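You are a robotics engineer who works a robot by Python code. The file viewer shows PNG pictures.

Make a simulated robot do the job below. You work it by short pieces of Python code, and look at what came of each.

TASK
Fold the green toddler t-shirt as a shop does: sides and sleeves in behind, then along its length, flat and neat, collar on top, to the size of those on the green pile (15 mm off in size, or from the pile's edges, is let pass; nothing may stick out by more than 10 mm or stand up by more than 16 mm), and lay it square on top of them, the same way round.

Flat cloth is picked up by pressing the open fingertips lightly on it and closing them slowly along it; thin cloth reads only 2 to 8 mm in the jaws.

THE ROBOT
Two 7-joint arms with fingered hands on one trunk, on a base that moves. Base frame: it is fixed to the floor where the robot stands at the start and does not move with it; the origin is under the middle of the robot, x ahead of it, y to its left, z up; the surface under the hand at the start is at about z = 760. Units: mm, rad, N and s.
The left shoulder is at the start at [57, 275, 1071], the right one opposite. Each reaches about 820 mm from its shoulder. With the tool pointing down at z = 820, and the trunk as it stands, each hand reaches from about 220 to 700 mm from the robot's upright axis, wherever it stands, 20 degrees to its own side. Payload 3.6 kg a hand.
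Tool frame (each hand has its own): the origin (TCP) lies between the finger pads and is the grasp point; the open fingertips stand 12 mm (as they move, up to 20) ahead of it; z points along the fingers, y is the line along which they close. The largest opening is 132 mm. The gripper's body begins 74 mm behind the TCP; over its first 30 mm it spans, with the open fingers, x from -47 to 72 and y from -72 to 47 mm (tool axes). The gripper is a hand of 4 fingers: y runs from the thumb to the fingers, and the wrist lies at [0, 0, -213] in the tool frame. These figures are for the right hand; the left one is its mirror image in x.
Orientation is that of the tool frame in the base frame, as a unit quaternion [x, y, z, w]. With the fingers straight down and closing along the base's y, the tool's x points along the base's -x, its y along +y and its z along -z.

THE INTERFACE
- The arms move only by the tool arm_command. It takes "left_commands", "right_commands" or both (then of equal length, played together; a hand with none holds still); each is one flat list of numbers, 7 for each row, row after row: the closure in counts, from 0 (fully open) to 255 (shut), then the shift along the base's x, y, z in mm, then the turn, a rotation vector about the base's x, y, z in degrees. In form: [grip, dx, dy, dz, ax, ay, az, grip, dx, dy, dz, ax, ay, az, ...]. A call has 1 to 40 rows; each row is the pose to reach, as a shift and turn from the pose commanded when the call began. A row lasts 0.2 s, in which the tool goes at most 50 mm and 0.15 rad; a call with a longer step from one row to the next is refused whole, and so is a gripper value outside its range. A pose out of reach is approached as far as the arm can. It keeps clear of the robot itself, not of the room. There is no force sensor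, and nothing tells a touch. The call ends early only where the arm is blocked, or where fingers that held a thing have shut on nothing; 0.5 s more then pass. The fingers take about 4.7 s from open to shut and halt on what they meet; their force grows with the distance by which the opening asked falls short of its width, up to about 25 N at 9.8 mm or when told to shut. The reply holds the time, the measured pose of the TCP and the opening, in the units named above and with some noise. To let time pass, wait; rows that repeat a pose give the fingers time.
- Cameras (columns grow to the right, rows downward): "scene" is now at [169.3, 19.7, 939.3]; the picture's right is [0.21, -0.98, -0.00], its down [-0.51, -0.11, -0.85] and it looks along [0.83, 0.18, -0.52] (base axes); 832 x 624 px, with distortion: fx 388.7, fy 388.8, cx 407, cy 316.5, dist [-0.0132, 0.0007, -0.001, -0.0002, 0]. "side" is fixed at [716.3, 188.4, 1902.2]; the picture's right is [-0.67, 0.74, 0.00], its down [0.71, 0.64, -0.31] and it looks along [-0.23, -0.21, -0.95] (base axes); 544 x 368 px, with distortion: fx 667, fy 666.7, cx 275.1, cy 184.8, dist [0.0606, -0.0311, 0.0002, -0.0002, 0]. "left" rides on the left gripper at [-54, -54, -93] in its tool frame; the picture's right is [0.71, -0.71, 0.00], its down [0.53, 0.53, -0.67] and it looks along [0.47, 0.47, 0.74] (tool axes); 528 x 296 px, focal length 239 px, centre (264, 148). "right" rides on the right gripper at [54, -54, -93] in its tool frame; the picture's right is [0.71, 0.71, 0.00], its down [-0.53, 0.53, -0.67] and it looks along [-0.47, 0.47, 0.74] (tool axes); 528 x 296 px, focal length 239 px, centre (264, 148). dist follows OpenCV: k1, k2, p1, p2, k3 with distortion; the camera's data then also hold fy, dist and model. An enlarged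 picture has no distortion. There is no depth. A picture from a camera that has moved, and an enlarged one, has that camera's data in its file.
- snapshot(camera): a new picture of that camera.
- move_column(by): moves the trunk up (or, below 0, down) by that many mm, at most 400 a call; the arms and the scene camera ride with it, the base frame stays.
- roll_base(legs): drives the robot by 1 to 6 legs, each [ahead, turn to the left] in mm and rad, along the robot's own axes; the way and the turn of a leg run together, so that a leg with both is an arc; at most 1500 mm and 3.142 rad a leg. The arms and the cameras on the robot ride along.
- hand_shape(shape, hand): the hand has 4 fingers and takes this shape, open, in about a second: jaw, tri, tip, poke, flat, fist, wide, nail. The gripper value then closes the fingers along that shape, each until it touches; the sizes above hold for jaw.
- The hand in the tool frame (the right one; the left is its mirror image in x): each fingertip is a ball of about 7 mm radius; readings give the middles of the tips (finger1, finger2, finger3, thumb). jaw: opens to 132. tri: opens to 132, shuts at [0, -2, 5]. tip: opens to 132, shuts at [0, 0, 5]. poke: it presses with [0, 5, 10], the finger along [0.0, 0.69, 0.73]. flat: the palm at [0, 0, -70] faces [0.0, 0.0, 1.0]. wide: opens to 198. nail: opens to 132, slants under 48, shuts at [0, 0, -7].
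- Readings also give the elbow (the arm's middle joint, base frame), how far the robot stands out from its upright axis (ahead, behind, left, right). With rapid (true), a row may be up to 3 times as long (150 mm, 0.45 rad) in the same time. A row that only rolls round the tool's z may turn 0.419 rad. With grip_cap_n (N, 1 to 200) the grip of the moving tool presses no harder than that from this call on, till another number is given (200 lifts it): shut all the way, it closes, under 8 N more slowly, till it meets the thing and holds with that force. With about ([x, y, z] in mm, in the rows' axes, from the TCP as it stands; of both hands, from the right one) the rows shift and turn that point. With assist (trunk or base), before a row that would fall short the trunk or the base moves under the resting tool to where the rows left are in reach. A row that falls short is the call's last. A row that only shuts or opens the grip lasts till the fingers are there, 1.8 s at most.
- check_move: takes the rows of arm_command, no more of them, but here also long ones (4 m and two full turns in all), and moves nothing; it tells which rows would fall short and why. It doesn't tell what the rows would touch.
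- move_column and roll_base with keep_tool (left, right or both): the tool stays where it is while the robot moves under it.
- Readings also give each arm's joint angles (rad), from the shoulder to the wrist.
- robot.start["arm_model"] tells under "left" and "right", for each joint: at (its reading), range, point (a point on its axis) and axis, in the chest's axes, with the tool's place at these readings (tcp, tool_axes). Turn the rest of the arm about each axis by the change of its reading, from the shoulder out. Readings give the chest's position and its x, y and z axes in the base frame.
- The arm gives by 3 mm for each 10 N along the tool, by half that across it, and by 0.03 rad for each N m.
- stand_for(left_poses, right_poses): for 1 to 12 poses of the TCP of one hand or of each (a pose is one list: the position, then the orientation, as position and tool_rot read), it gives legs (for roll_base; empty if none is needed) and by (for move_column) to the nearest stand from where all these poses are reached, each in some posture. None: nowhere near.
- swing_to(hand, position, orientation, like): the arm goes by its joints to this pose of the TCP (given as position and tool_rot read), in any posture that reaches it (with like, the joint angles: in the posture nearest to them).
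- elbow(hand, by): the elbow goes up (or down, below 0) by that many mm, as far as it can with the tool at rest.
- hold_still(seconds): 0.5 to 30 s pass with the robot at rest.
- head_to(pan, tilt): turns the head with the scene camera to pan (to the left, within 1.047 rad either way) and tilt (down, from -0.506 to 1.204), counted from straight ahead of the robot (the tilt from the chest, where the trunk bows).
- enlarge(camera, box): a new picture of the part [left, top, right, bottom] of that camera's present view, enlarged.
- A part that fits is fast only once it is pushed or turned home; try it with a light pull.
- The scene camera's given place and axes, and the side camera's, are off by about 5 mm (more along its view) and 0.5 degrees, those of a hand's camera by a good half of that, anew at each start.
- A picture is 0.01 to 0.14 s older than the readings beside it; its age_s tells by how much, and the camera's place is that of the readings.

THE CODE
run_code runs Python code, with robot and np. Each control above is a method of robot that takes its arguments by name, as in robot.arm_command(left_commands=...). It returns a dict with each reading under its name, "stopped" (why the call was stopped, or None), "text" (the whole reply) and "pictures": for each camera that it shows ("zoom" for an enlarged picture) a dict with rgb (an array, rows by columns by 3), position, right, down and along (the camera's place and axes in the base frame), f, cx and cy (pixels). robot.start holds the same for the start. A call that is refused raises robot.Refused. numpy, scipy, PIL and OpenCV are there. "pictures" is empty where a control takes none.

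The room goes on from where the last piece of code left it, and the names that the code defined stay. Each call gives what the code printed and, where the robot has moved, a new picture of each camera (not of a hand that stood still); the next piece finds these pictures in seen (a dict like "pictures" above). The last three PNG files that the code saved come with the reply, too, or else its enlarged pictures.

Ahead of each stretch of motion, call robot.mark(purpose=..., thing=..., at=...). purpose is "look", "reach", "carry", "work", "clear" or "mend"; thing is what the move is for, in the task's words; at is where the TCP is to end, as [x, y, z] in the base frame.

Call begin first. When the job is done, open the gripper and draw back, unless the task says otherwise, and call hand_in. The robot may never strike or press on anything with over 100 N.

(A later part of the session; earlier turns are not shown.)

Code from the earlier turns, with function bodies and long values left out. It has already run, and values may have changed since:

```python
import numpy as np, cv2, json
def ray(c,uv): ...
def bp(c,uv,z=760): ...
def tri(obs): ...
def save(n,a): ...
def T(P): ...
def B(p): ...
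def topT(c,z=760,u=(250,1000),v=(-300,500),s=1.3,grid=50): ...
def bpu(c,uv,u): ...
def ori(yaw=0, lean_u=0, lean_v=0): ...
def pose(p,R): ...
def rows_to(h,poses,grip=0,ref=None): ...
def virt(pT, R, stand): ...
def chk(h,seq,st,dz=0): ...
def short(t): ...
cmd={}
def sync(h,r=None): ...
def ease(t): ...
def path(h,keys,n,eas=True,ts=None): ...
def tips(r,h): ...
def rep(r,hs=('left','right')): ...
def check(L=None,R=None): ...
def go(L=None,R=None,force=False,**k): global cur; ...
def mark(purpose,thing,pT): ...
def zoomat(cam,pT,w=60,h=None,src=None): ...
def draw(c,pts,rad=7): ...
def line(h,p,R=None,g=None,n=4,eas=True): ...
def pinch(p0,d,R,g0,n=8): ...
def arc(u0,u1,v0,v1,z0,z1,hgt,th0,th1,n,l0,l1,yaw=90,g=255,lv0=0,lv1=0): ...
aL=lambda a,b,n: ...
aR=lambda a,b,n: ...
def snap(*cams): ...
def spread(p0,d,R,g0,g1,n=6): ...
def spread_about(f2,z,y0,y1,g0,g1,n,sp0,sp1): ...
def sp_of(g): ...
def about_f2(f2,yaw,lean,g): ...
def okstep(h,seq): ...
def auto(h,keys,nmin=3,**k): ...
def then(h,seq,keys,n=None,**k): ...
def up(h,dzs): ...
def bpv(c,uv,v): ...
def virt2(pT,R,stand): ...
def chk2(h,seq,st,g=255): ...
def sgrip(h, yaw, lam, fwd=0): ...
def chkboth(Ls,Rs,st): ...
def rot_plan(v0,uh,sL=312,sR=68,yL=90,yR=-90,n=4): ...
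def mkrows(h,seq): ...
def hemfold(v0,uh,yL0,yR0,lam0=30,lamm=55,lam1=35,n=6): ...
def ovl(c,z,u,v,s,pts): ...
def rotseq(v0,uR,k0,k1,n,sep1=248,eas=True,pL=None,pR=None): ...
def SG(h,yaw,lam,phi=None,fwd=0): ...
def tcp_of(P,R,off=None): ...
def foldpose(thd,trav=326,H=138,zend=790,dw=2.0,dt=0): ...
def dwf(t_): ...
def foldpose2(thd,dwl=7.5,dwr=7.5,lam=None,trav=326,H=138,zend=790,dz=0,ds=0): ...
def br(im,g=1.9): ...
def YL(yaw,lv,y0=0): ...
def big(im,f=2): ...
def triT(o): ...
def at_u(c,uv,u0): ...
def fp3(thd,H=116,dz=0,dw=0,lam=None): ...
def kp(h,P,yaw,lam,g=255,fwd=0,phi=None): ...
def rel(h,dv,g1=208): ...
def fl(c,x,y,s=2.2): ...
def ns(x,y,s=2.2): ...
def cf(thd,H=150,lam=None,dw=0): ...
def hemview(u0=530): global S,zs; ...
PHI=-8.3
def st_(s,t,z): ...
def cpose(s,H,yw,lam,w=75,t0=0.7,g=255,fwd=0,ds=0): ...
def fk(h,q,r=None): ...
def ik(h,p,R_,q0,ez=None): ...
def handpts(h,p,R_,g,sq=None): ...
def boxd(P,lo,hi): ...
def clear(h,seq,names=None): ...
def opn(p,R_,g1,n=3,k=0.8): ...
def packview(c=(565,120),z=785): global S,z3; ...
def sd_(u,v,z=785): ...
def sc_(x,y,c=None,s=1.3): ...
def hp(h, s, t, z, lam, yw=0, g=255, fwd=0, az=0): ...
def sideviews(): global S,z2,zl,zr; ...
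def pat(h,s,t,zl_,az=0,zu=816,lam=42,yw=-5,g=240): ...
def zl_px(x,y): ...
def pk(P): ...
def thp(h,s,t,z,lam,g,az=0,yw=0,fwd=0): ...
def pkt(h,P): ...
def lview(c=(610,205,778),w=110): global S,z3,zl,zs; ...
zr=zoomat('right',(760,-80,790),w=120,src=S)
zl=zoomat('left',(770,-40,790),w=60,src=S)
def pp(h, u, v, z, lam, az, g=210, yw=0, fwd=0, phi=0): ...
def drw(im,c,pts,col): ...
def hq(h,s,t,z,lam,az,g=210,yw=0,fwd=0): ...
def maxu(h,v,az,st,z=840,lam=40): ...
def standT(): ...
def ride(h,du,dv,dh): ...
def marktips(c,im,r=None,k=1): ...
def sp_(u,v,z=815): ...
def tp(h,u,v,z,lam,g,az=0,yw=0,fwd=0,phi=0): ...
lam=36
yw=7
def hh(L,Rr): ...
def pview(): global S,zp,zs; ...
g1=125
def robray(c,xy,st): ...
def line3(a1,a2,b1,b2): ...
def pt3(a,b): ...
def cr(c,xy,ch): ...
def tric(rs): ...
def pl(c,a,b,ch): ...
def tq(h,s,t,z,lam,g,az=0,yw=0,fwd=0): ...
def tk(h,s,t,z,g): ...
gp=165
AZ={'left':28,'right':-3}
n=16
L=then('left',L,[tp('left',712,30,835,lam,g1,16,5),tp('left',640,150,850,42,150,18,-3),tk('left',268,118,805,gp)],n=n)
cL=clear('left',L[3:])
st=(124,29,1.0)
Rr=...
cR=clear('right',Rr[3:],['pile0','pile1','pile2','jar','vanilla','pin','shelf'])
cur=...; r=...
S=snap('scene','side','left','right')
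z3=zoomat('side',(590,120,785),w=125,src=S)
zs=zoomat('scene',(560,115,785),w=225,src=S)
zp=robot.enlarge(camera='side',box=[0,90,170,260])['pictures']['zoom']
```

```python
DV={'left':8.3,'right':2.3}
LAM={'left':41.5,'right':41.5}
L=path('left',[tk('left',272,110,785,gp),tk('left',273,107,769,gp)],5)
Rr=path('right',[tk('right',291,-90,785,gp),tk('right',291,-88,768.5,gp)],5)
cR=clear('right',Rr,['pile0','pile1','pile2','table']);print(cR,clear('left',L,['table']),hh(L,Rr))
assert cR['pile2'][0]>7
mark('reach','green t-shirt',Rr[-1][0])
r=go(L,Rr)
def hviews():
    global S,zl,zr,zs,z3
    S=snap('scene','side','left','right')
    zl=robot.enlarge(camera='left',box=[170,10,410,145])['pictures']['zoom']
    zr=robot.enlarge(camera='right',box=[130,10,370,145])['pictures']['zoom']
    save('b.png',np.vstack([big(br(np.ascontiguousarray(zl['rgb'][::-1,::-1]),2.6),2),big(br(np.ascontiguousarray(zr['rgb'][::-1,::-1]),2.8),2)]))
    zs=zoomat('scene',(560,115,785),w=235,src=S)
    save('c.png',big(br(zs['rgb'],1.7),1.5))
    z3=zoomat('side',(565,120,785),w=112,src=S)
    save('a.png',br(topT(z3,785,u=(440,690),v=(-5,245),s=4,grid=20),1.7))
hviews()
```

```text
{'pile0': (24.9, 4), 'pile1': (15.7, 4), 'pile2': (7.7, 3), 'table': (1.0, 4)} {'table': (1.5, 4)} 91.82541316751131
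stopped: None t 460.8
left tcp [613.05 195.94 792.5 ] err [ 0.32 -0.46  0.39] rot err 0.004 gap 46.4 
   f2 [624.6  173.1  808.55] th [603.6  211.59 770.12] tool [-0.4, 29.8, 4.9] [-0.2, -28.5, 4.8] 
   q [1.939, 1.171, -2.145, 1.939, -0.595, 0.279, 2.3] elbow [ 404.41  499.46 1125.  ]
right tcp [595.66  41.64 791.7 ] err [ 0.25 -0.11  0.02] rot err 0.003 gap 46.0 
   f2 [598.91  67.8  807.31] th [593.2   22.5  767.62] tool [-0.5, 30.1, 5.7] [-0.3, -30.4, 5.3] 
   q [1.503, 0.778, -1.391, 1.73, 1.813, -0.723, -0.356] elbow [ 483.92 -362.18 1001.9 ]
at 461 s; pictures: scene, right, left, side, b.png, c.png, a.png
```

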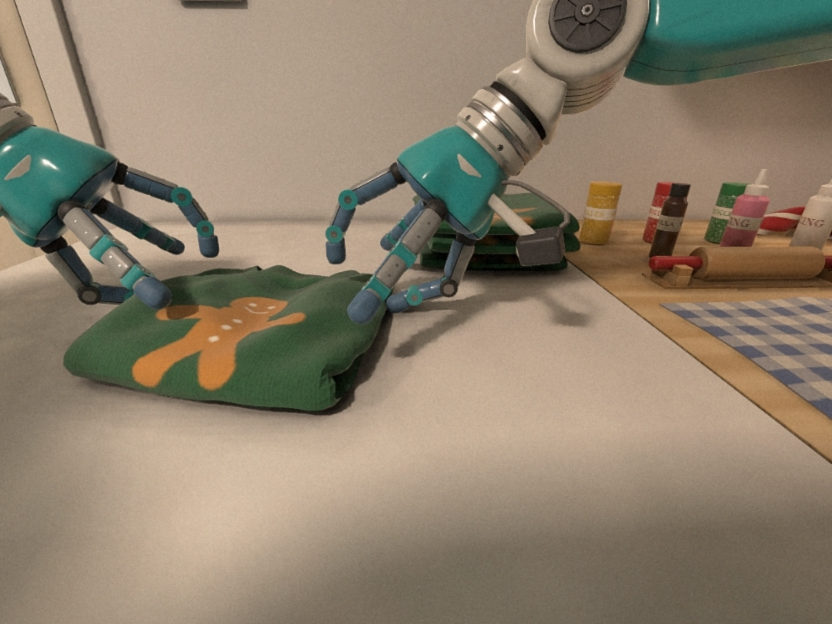

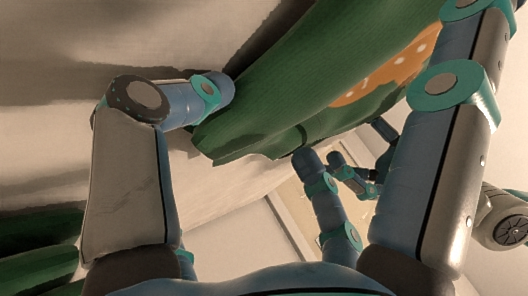

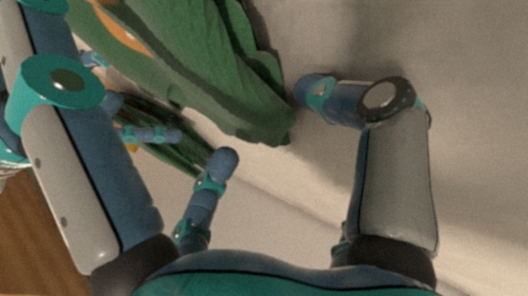

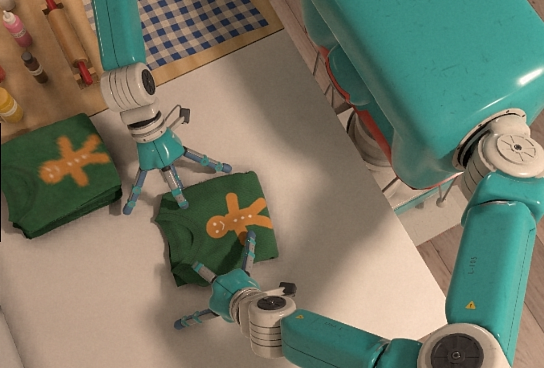

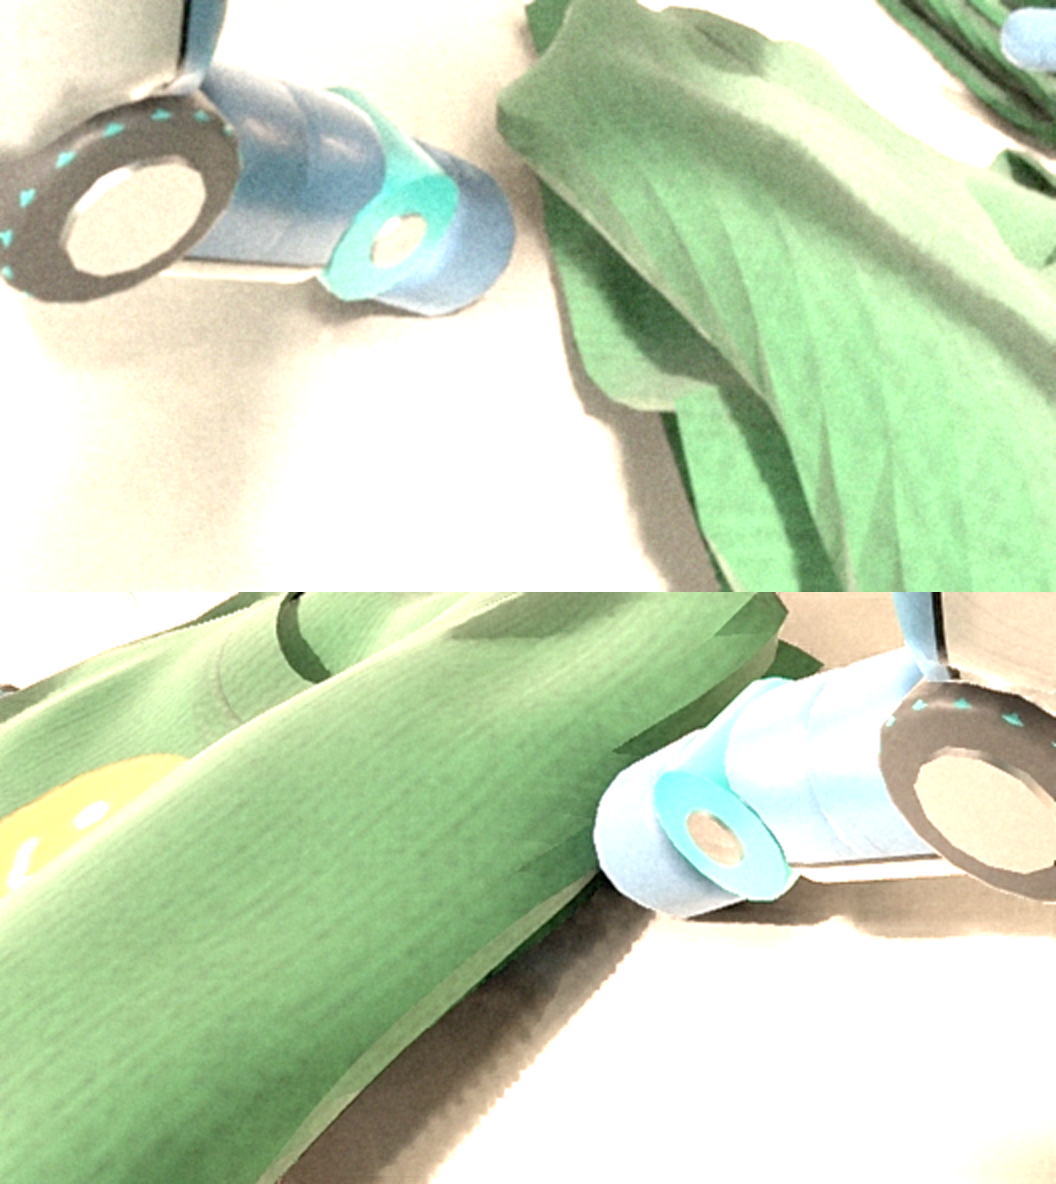

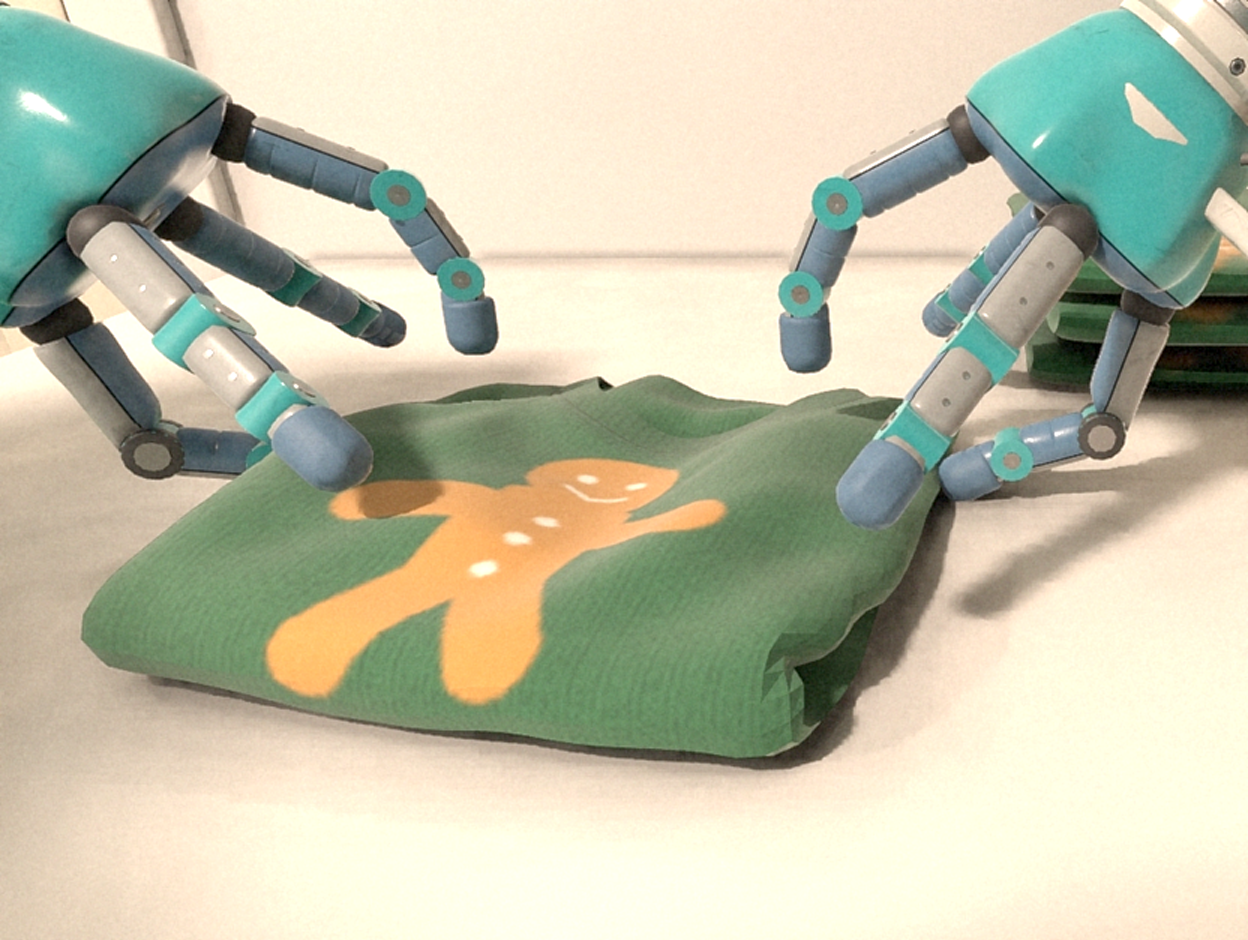

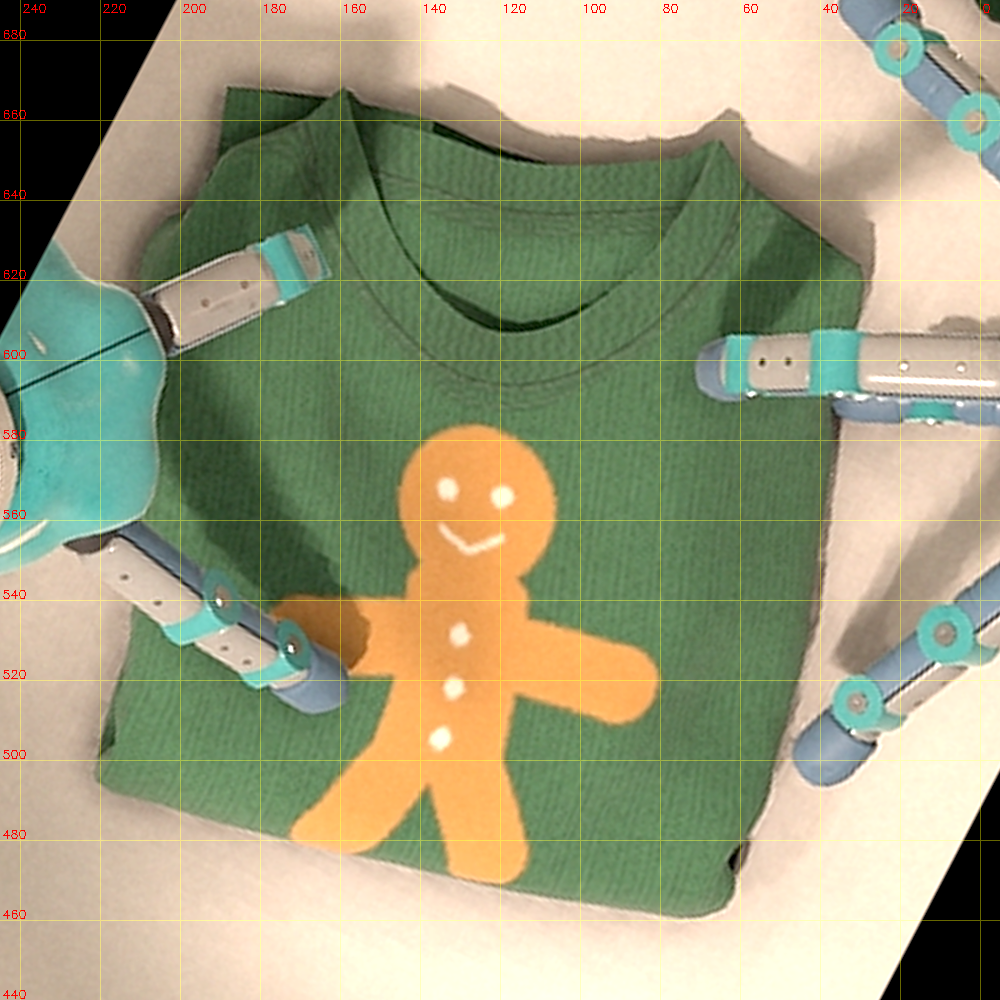

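```python
def hpx(c,x,y): H_,W_=c['rgb'].shape[:2];return (W_-1-x/2,H_-1-y/2)
def pkh(h,P): return pk(np.asarray(P)+[0,DV[h],0]).round(0)
print('left')
for xy in [(497,115),(520,155),(540,182),(552,260),(570,335),(600,390),(640,410),(680,410),(665,412),(690,500),(725,585),(585,415),(625,460),(565,340)]:
    print(xy,[pkh('left',T(bp(zl,hpx(zl,*xy),z)))[:2].tolist() for z in (760,765,770,776)])
print('right')
for xy in [(822,665),(785,610),(775,645),(598,880),(540,935),(460,995),(300,1150),(650,918),(430,1180)]:
    print(xy,[pkh('right',T(bp(zr,hpx(zr,xy[0],xy[1]-592),z)))[:2].tolist() for z in (760,765,770,776,784)])
print(pkh('left',T(zl['position'])),pkh('right',T(zr['position'])))
save('a.png',np.vstack([big(br(np.ascontiguousarray(S['left']['rgb'][::-1,::-1]),2.0),2),big(br(np.ascontiguousarray(S['right']['rgb'][::-1,::-1]),2.0),2)]))
zs2=zoomat('scene',(560,45,775),w=60,src=S);save('c.png',big(br(zs2['rgb'],2.4),1.3))
```

```text
left
(497, 115) [[315.0, 86.0], [306.0, 91.0], [297.0, 95.0], [286.0, 100.0]]
(520, 155) [[306.0, 84.0], [298.0, 88.0], [290.0, 93.0], [280.0, 98.0]]
(540, 182) [[301.0, 82.0], [293.0, 86.0], [285.0, 91.0], [276.0, 97.0]]
(552, 260) [[285.0, 84.0], [278.0, 88.0], [271.0, 93.0], [263.0, 98.0]]
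(570, 335) [[272.0, 84.0], [266.0, 89.0], [260.0, 93.0], [253.0, 99.0]]
(600, 390) [[264.0, 82.0], [259.0, 87.0], [253.0, 91.0], [247.0, 97.0]]
(640, 410) [[263.0, 77.0], [257.0, 82.0], [252.0, 87.0], [246.0, 93.0]]
(680, 410) [[264.0, 71.0], [259.0, 76.0], [253.0, 82.0], [247.0, 88.0]]
(665, 412) [[263.0, 73.0], [258.0, 79.0], [252.0, 84.0], [246.0, 90.0]]
(690, 500) [[252.0, 74.0], [247.0, 80.0], [243.0, 85.0], [237.0, 91.0]]
(725, 585) [[242.0, 74.0], [239.0, 79.0], [235.0, 84.0], [230.0, 90.0]]
(585, 415) [[260.0, 85.0], [255.0, 90.0], [250.0, 94.0], [244.0, 99.0]]
(625, 460) [[255.0, 81.0], [251.0, 86.0], [246.0, 91.0], [240.0, 97.0]]
(565, 340) [[271.0, 85.0], [265.0, 90.0], [259.0, 94.0], [252.0, 99.0]]
right
(822, 665) [[326.0, -79.0], [320.0, -86.0], [314.0, -93.0], [307.0, -101.0], [298.0, -113.0]]
(785, 610) [[337.0, -64.0], [330.0, -72.0], [324.0, -80.0], [316.0, -90.0], [306.0, -103.0]]
(775, 645) [[329.0, -68.0], [323.0, -76.0], [317.0, -84.0], [310.0, -93.0], [300.0, -106.0]]
(598, 880) [[285.0, -76.0], [283.0, -84.0], [280.0, -91.0], [276.0, -99.0], [272.0, -111.0]]
(540, 935) [[276.0, -76.0], [274.0, -83.0], [272.0, -90.0], [270.0, -99.0], [266.0, -110.0]]
(460, 995) [[266.0, -73.0], [264.0, -80.0], [263.0, -88.0], [261.0, -96.0], [259.0, -108.0]]
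(300, 1150) [[244.0, -72.0], [244.0, -79.0], [244.0, -87.0], [244.0, -96.0], [245.0, -108.0]]
(650, 918) [[284.0, -88.0], [281.0, -94.0], [278.0, -100.0], [275.0, -108.0], [271.0, -118.0]]
(430, 1180) [[251.0, -89.0], [251.0, -96.0], [250.0, -102.0], [250.0, -109.0], [250.0, -119.0]]
[186. 149. 831.] [ 247. -175.  829.]
at 461 s; pictures: a.png, c.png
```

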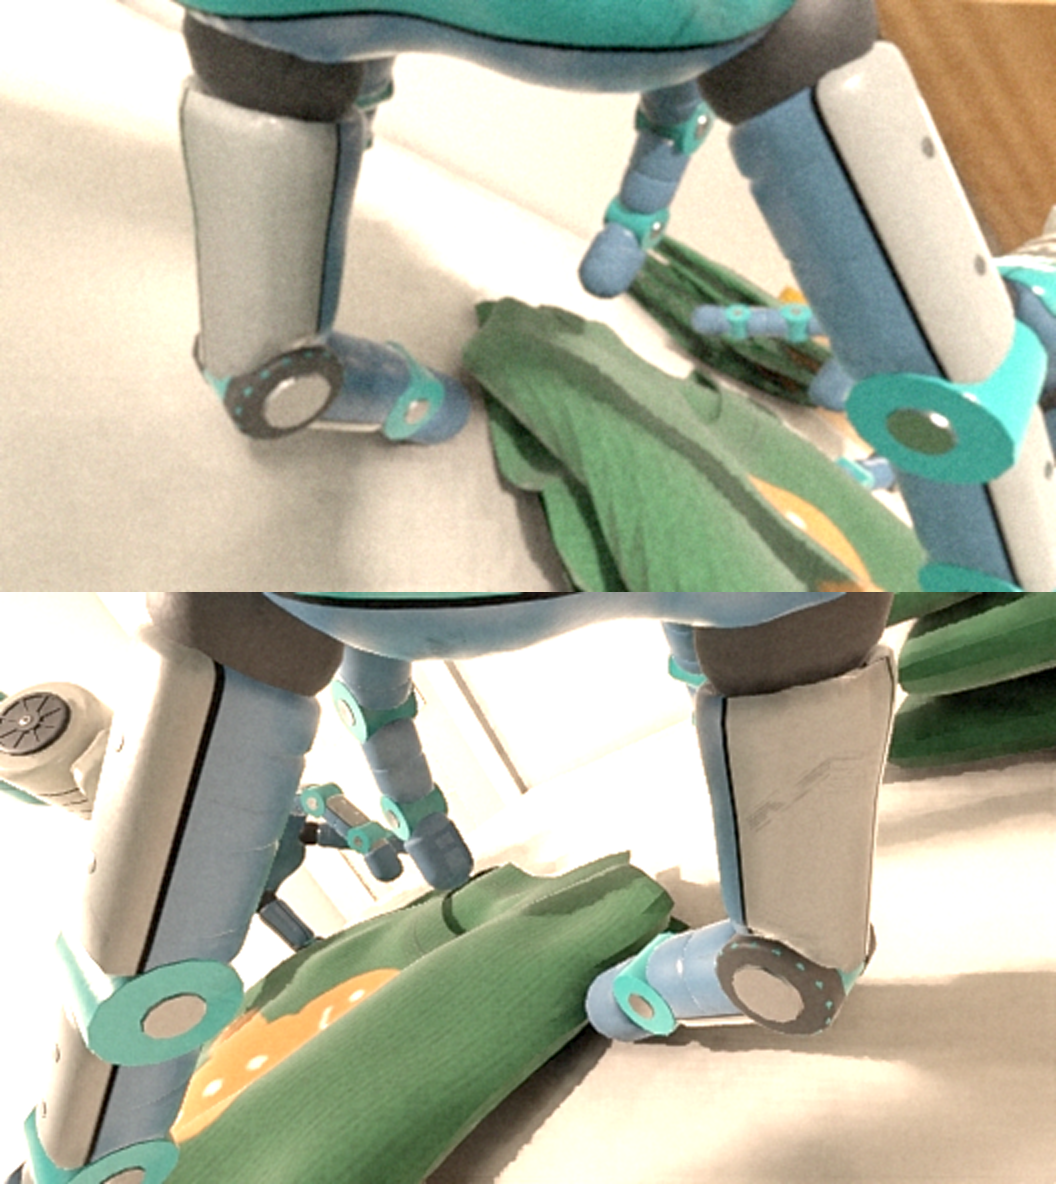

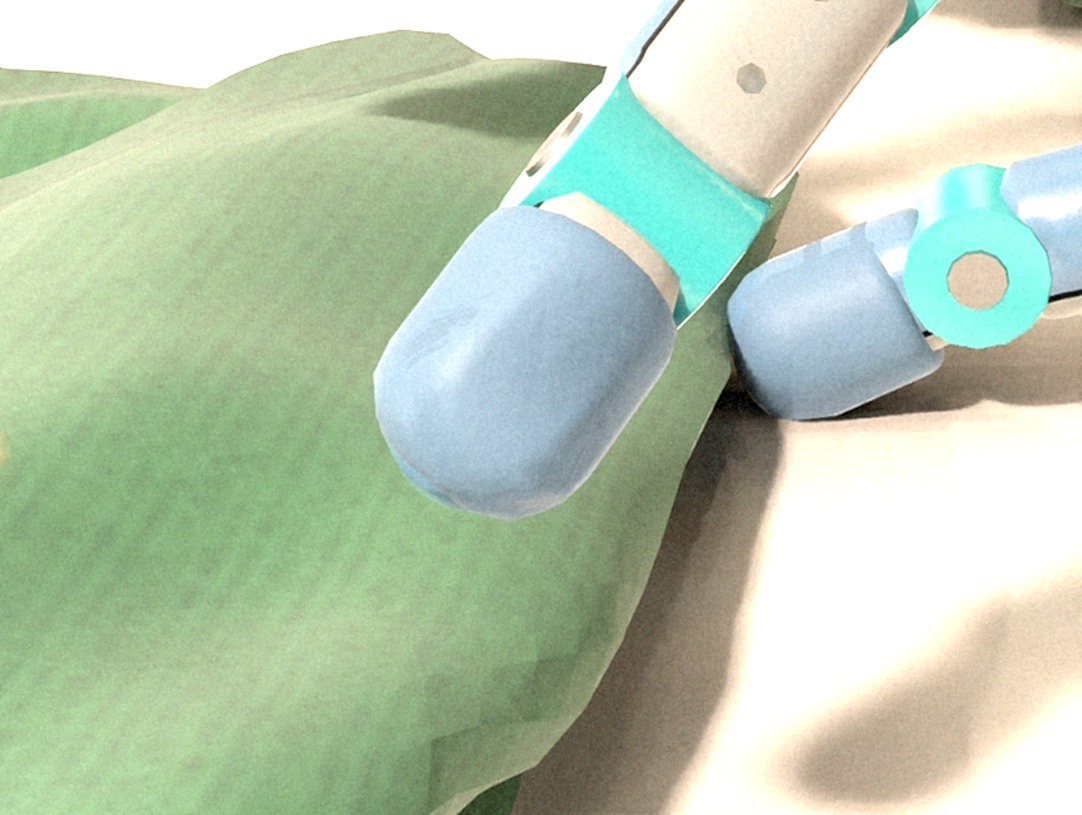

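```python
ks=np.linspace(0,1,9)[1:]
L=[tk('left',273+14*k,107-37*k,768.6,gp+(198-gp)*k) for k in ks]
Rr=[tq('right',291+1*k,-88+27*k,768.2,41.5,gp+(198-gp)*k,-8+5*k,-5) for k in ks]
AZ['right']=-3
cR=clear('right',Rr,['pile0','pile1','pile2','table']);print(cR,clear('left',L,['table']),hh(L,Rr))
assert cR['pile2'][0]>7
mark('reach','green t-shirt',Rr[-1][0])
r=go(L,Rr)
hviews()
```

```text
{'pile0': (25.5, 0), 'pile1': (16.8, 0), 'pile2': (9.1, 0), 'table': (0.7, 7)} {'table': (1.1, 7)} 46.55913442055223
stopped: None t 462.8
left tcp [618.49 163.2  786.5 ] err [ 0.37 -0.18  0.41] rot err 0.004 gap 29.6 
   f2 [628.22 145.48 797.58] th [613.06 173.02 771.55] tool [0.5, 22.5, 5.0] [0.4, -18.3, 3.8] 
   q [1.958, 1.061, -2.161, 1.915, -0.574, 0.215, 2.347] elbow [ 425.6   470.82 1127.  ]
right tcp [599.8   62.24 786.1 ] err [-0.78  0.49  0.36] rot err 0.003 gap 25.7 
   f2 [600.86  68.8  791.73] th [598.01  53.3  776.03] tool [0.3, 8.7, 0.2] [-0.2, -13.5, 1.5] 
   q [1.552, 0.728, -1.461, 1.724, 1.709, -0.642, -0.164] elbow [ 490.29 -345.02 1010.  ]
at 463 s; pictures: scene, right, left, side, b.png, c.png, a.png
```

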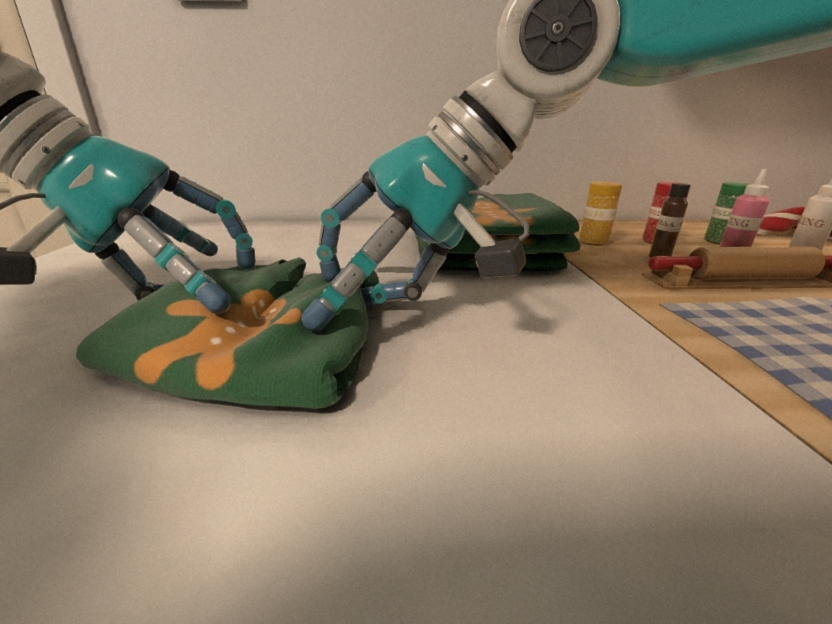

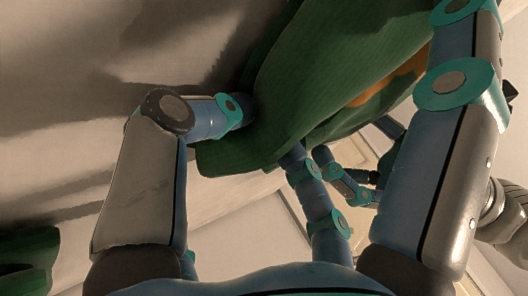

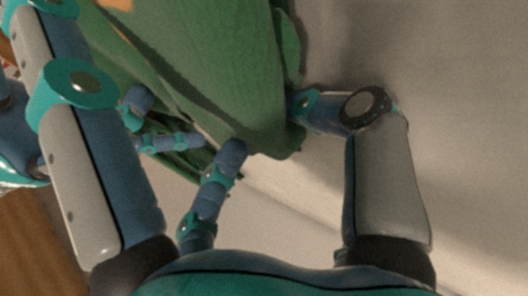

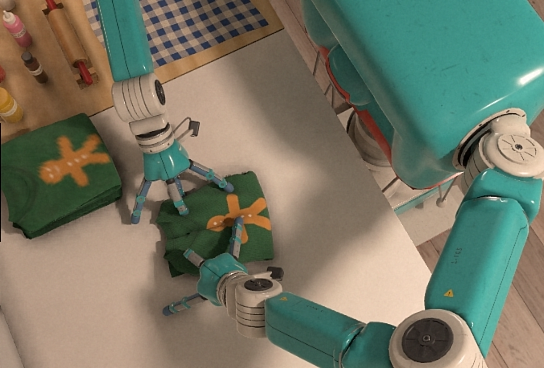

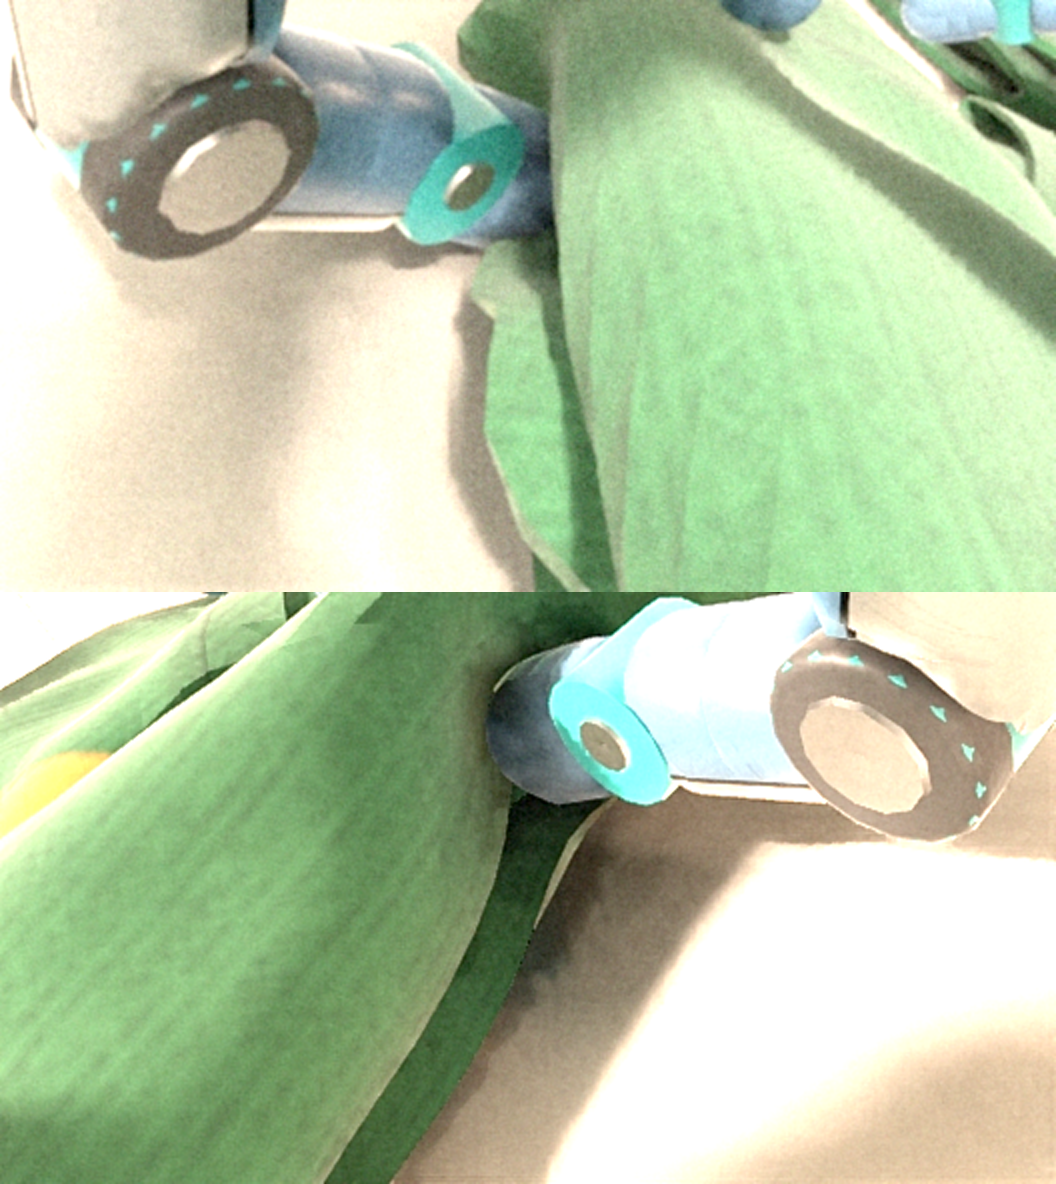

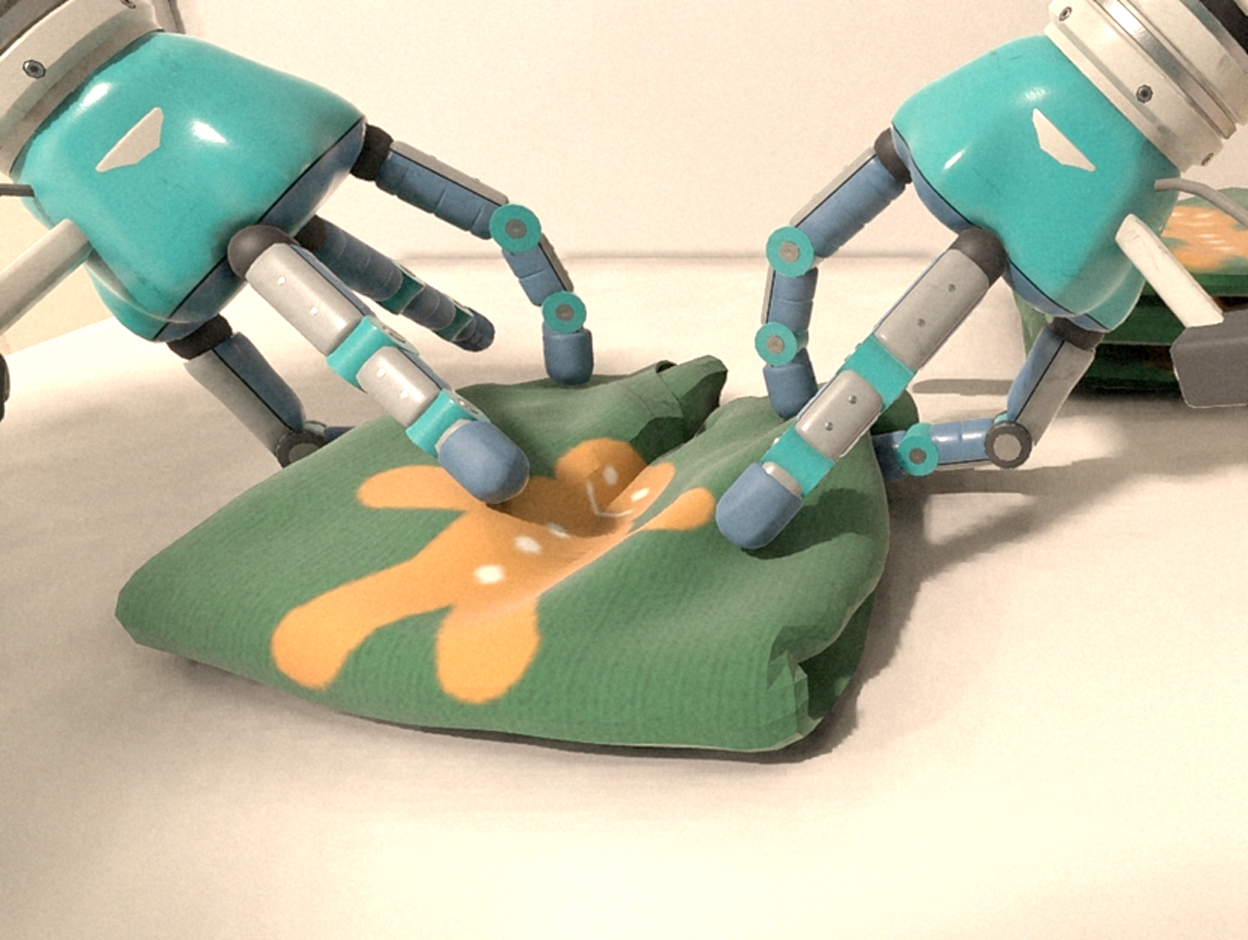

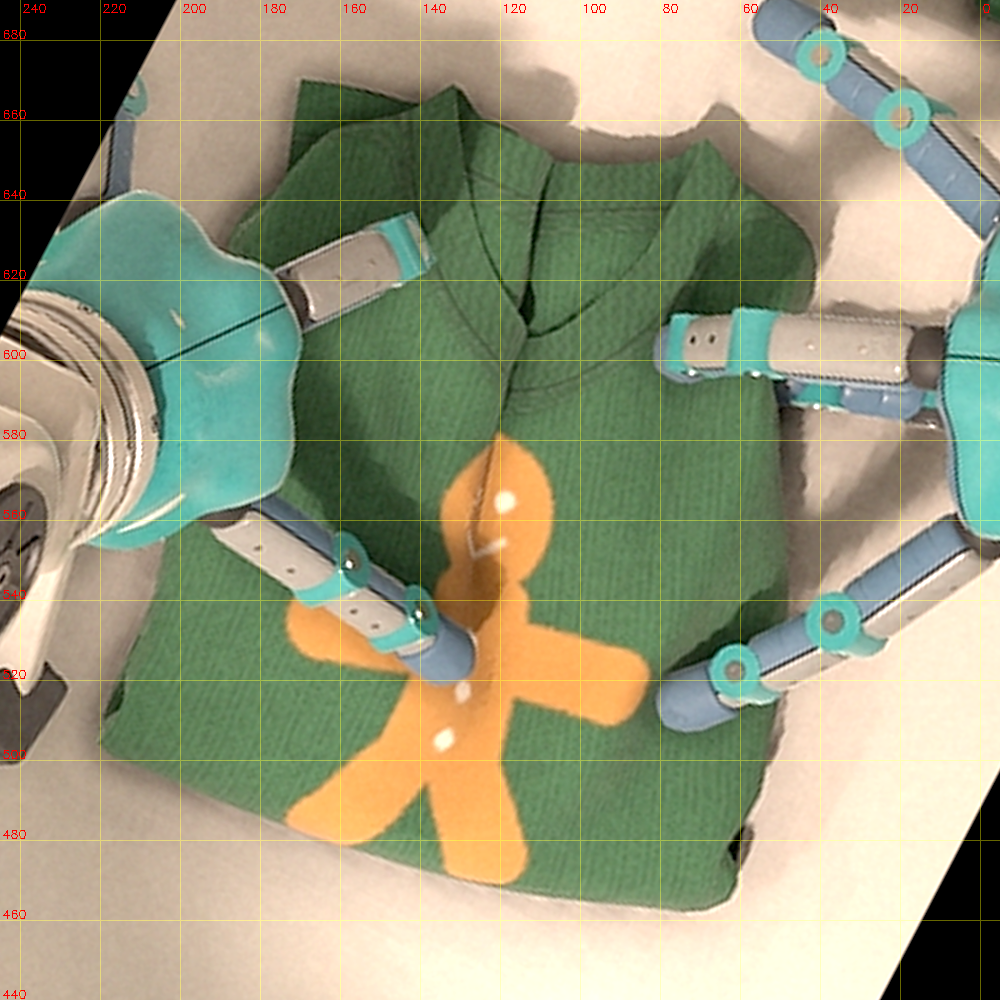

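```python
def fq(h,s,t,z,lam,g,az=0,yw=0,fwd=0):
    a=az if h=='left' else -az
    R_=SG(h,180-yw if h=='left' else yw,lam,PHI+a,fwd)
    return (st_(s,t,z)-[0,DV[h],0]-T(R_.apply([0,(sp_of(g)-1)/2,5])),R_,g)
def tipsof(h,pose):
    p,R_,g=pose;return [pkh(h,p+T(R_.apply(q))).tolist() for q in ([0,(sp_of(g)-1)/2,5],[0,-(sp_of(g)-1)/2,5],[95,0,-8],[-95,0,-8])]
gq=182
L=path('left',[fq('left',304,40,803,34,186,23,-5,-2),fq('left',299,37,797,22,gq,17,-2,-5),fq('left',297,36,779,12.5,gq,15,0,-6)],9)
Rr=path('right',[fq('right',292,-40,803,33,187,-4,-4,-2),fq('right',292,-42,797,21,gq,-5,-2,-5),fq('right',292,-44,779,12.5,gq,-5,0,-6)],9)
for k in (0.15,0.4,0.7,0.92,1):
    L.append(fq('left',297-2*k,36+22*k,779,12.5,gq,15,0,-6));Rr.append(fq('right',292,-44-2.5*k,779,12.5,gq,-5,0,-6))
for i in range(0,14,2): print(i,tipsof('left',L[i]),'\n  ',tipsof('right',Rr[i]))
cR=clear('right',Rr,['pile0','pile1','pile2','table']);print(cR,clear('left',L,['table']),hh(L,Rr),okstep('left',L),okstep('right',Rr));print(check(L,Rr))
```

```text
0 [[306.0, 44.0, 798.0], [286.0, 71.0, 771.0], [373.0, 115.0, 787.0], [212.0, 15.0, 802.0]] 
   [[293.0, -32.0, 798.0], [291.0, -65.0, 771.0], [198.0, -56.0, 800.0], [388.0, -58.0, 789.0]]
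2 [[304.0, 40.0, 803.0], [284.0, 74.0, 776.0], [376.0, 107.0, 793.0], [207.0, 21.0, 808.0]] 
   [[292.0, -39.0, 803.0], [290.0, -78.0, 777.0], [197.0, -66.0, 807.0], [387.0, -65.0, 794.0]]
4 [[300.0, 38.0, 799.0], [282.0, 79.0, 778.0], [379.0, 97.0, 791.0], [202.0, 30.0, 809.0]] 
   [[292.0, -42.0, 799.0], [292.0, -87.0, 779.0], [199.0, -73.0, 809.0], [388.0, -65.0, 792.0]]
6 [[298.0, 36.0, 789.0], [283.0, 82.0, 775.0], [381.0, 90.0, 785.0], [200.0, 36.0, 804.0]] 
   [[292.0, -43.0, 790.0], [294.0, -91.0, 776.0], [200.0, -78.0, 805.0], [389.0, -64.0, 786.0]]
8 [[297.0, 36.0, 779.0], [283.0, 83.0, 768.0], [382.0, 87.0, 776.0], [199.0, 38.0, 796.0]] 
   [[292.0, -44.0, 779.0], [295.0, -93.0, 768.0], [201.0, -79.0, 796.0], [389.0, -63.0, 776.0]]
10 [[296.0, 45.0, 779.0], [282.0, 92.0, 768.0], [381.0, 96.0, 776.0], [199.0, 47.0, 796.0]] 
   [[292.0, -45.0, 779.0], [295.0, -94.0, 768.0], [201.0, -80.0, 796.0], [389.0, -64.0, 776.0]]
12 [[295.0, 56.0, 779.0], [281.0, 103.0, 768.0], [380.0, 107.0, 776.0], [198.0, 58.0, 796.0]] 
   [[292.0, -46.0, 779.0], [295.0, -95.0, 768.0], [201.0, -82.0, 796.0], [389.0, -65.0, 776.0]]
{'pile0': (24.5, 13), 'pile1': (22.4, 2), 'pile2': (14.5, 2), 'table': (0.9, 8)} {'table': (0.9, 8)} 10.18073306147079 True True
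every row is in reach
at 463 s; pictures: scene, side
```

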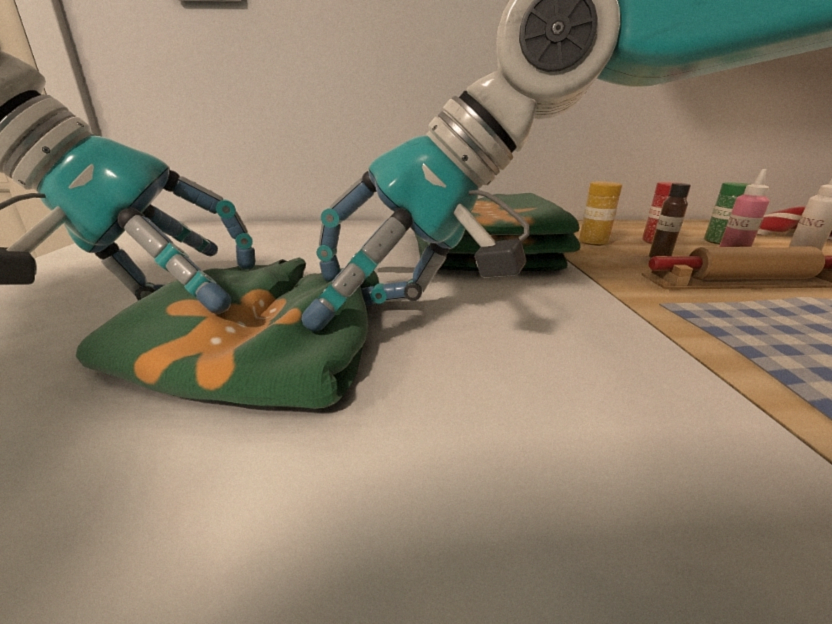

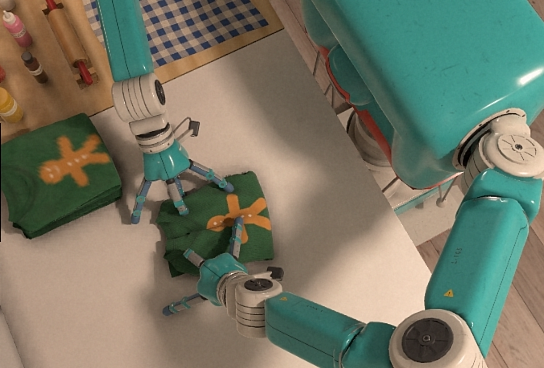

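```python
mark('mend','green t-shirt',L[-1][0])
r=go(L,Rr)
hviews()
```

```text
stopped: None t 466.5
left tcp [614.93 185.33 779.4 ] err [ 0.18 -1.03  0.94] rot err 0.006 gap 39.8 
   f2 [617.84 158.23 779.91] th [611.16 208.74 769.94] tool [-0.2, 26.7, 5.5] [-0.1, -25.2, 4.1] 
   q [2.112, 0.789, -2.257, 1.628, -0.644, 0.787, 2.297] elbow [ 453.27  387.23 1157.9 ]
right tcp [598.21  39.06 779.4 ] err [0.   0.51 0.94] rot err 0.002 gap 37.4 
   f2 [599.9   65.52 779.94] th [596.12  15.76 769.42] tool [-0.1, 26.0, 5.2] [-0.3, -25.0, 4.7] 
   q [1.737, 0.527, -1.524, 1.449, 1.874, -1.171, -0.286] elbow [ 503.78 -268.46 1046.  ]
at 468 s; pictures: scene, right, left, side, b.png, c.png, a.png
```

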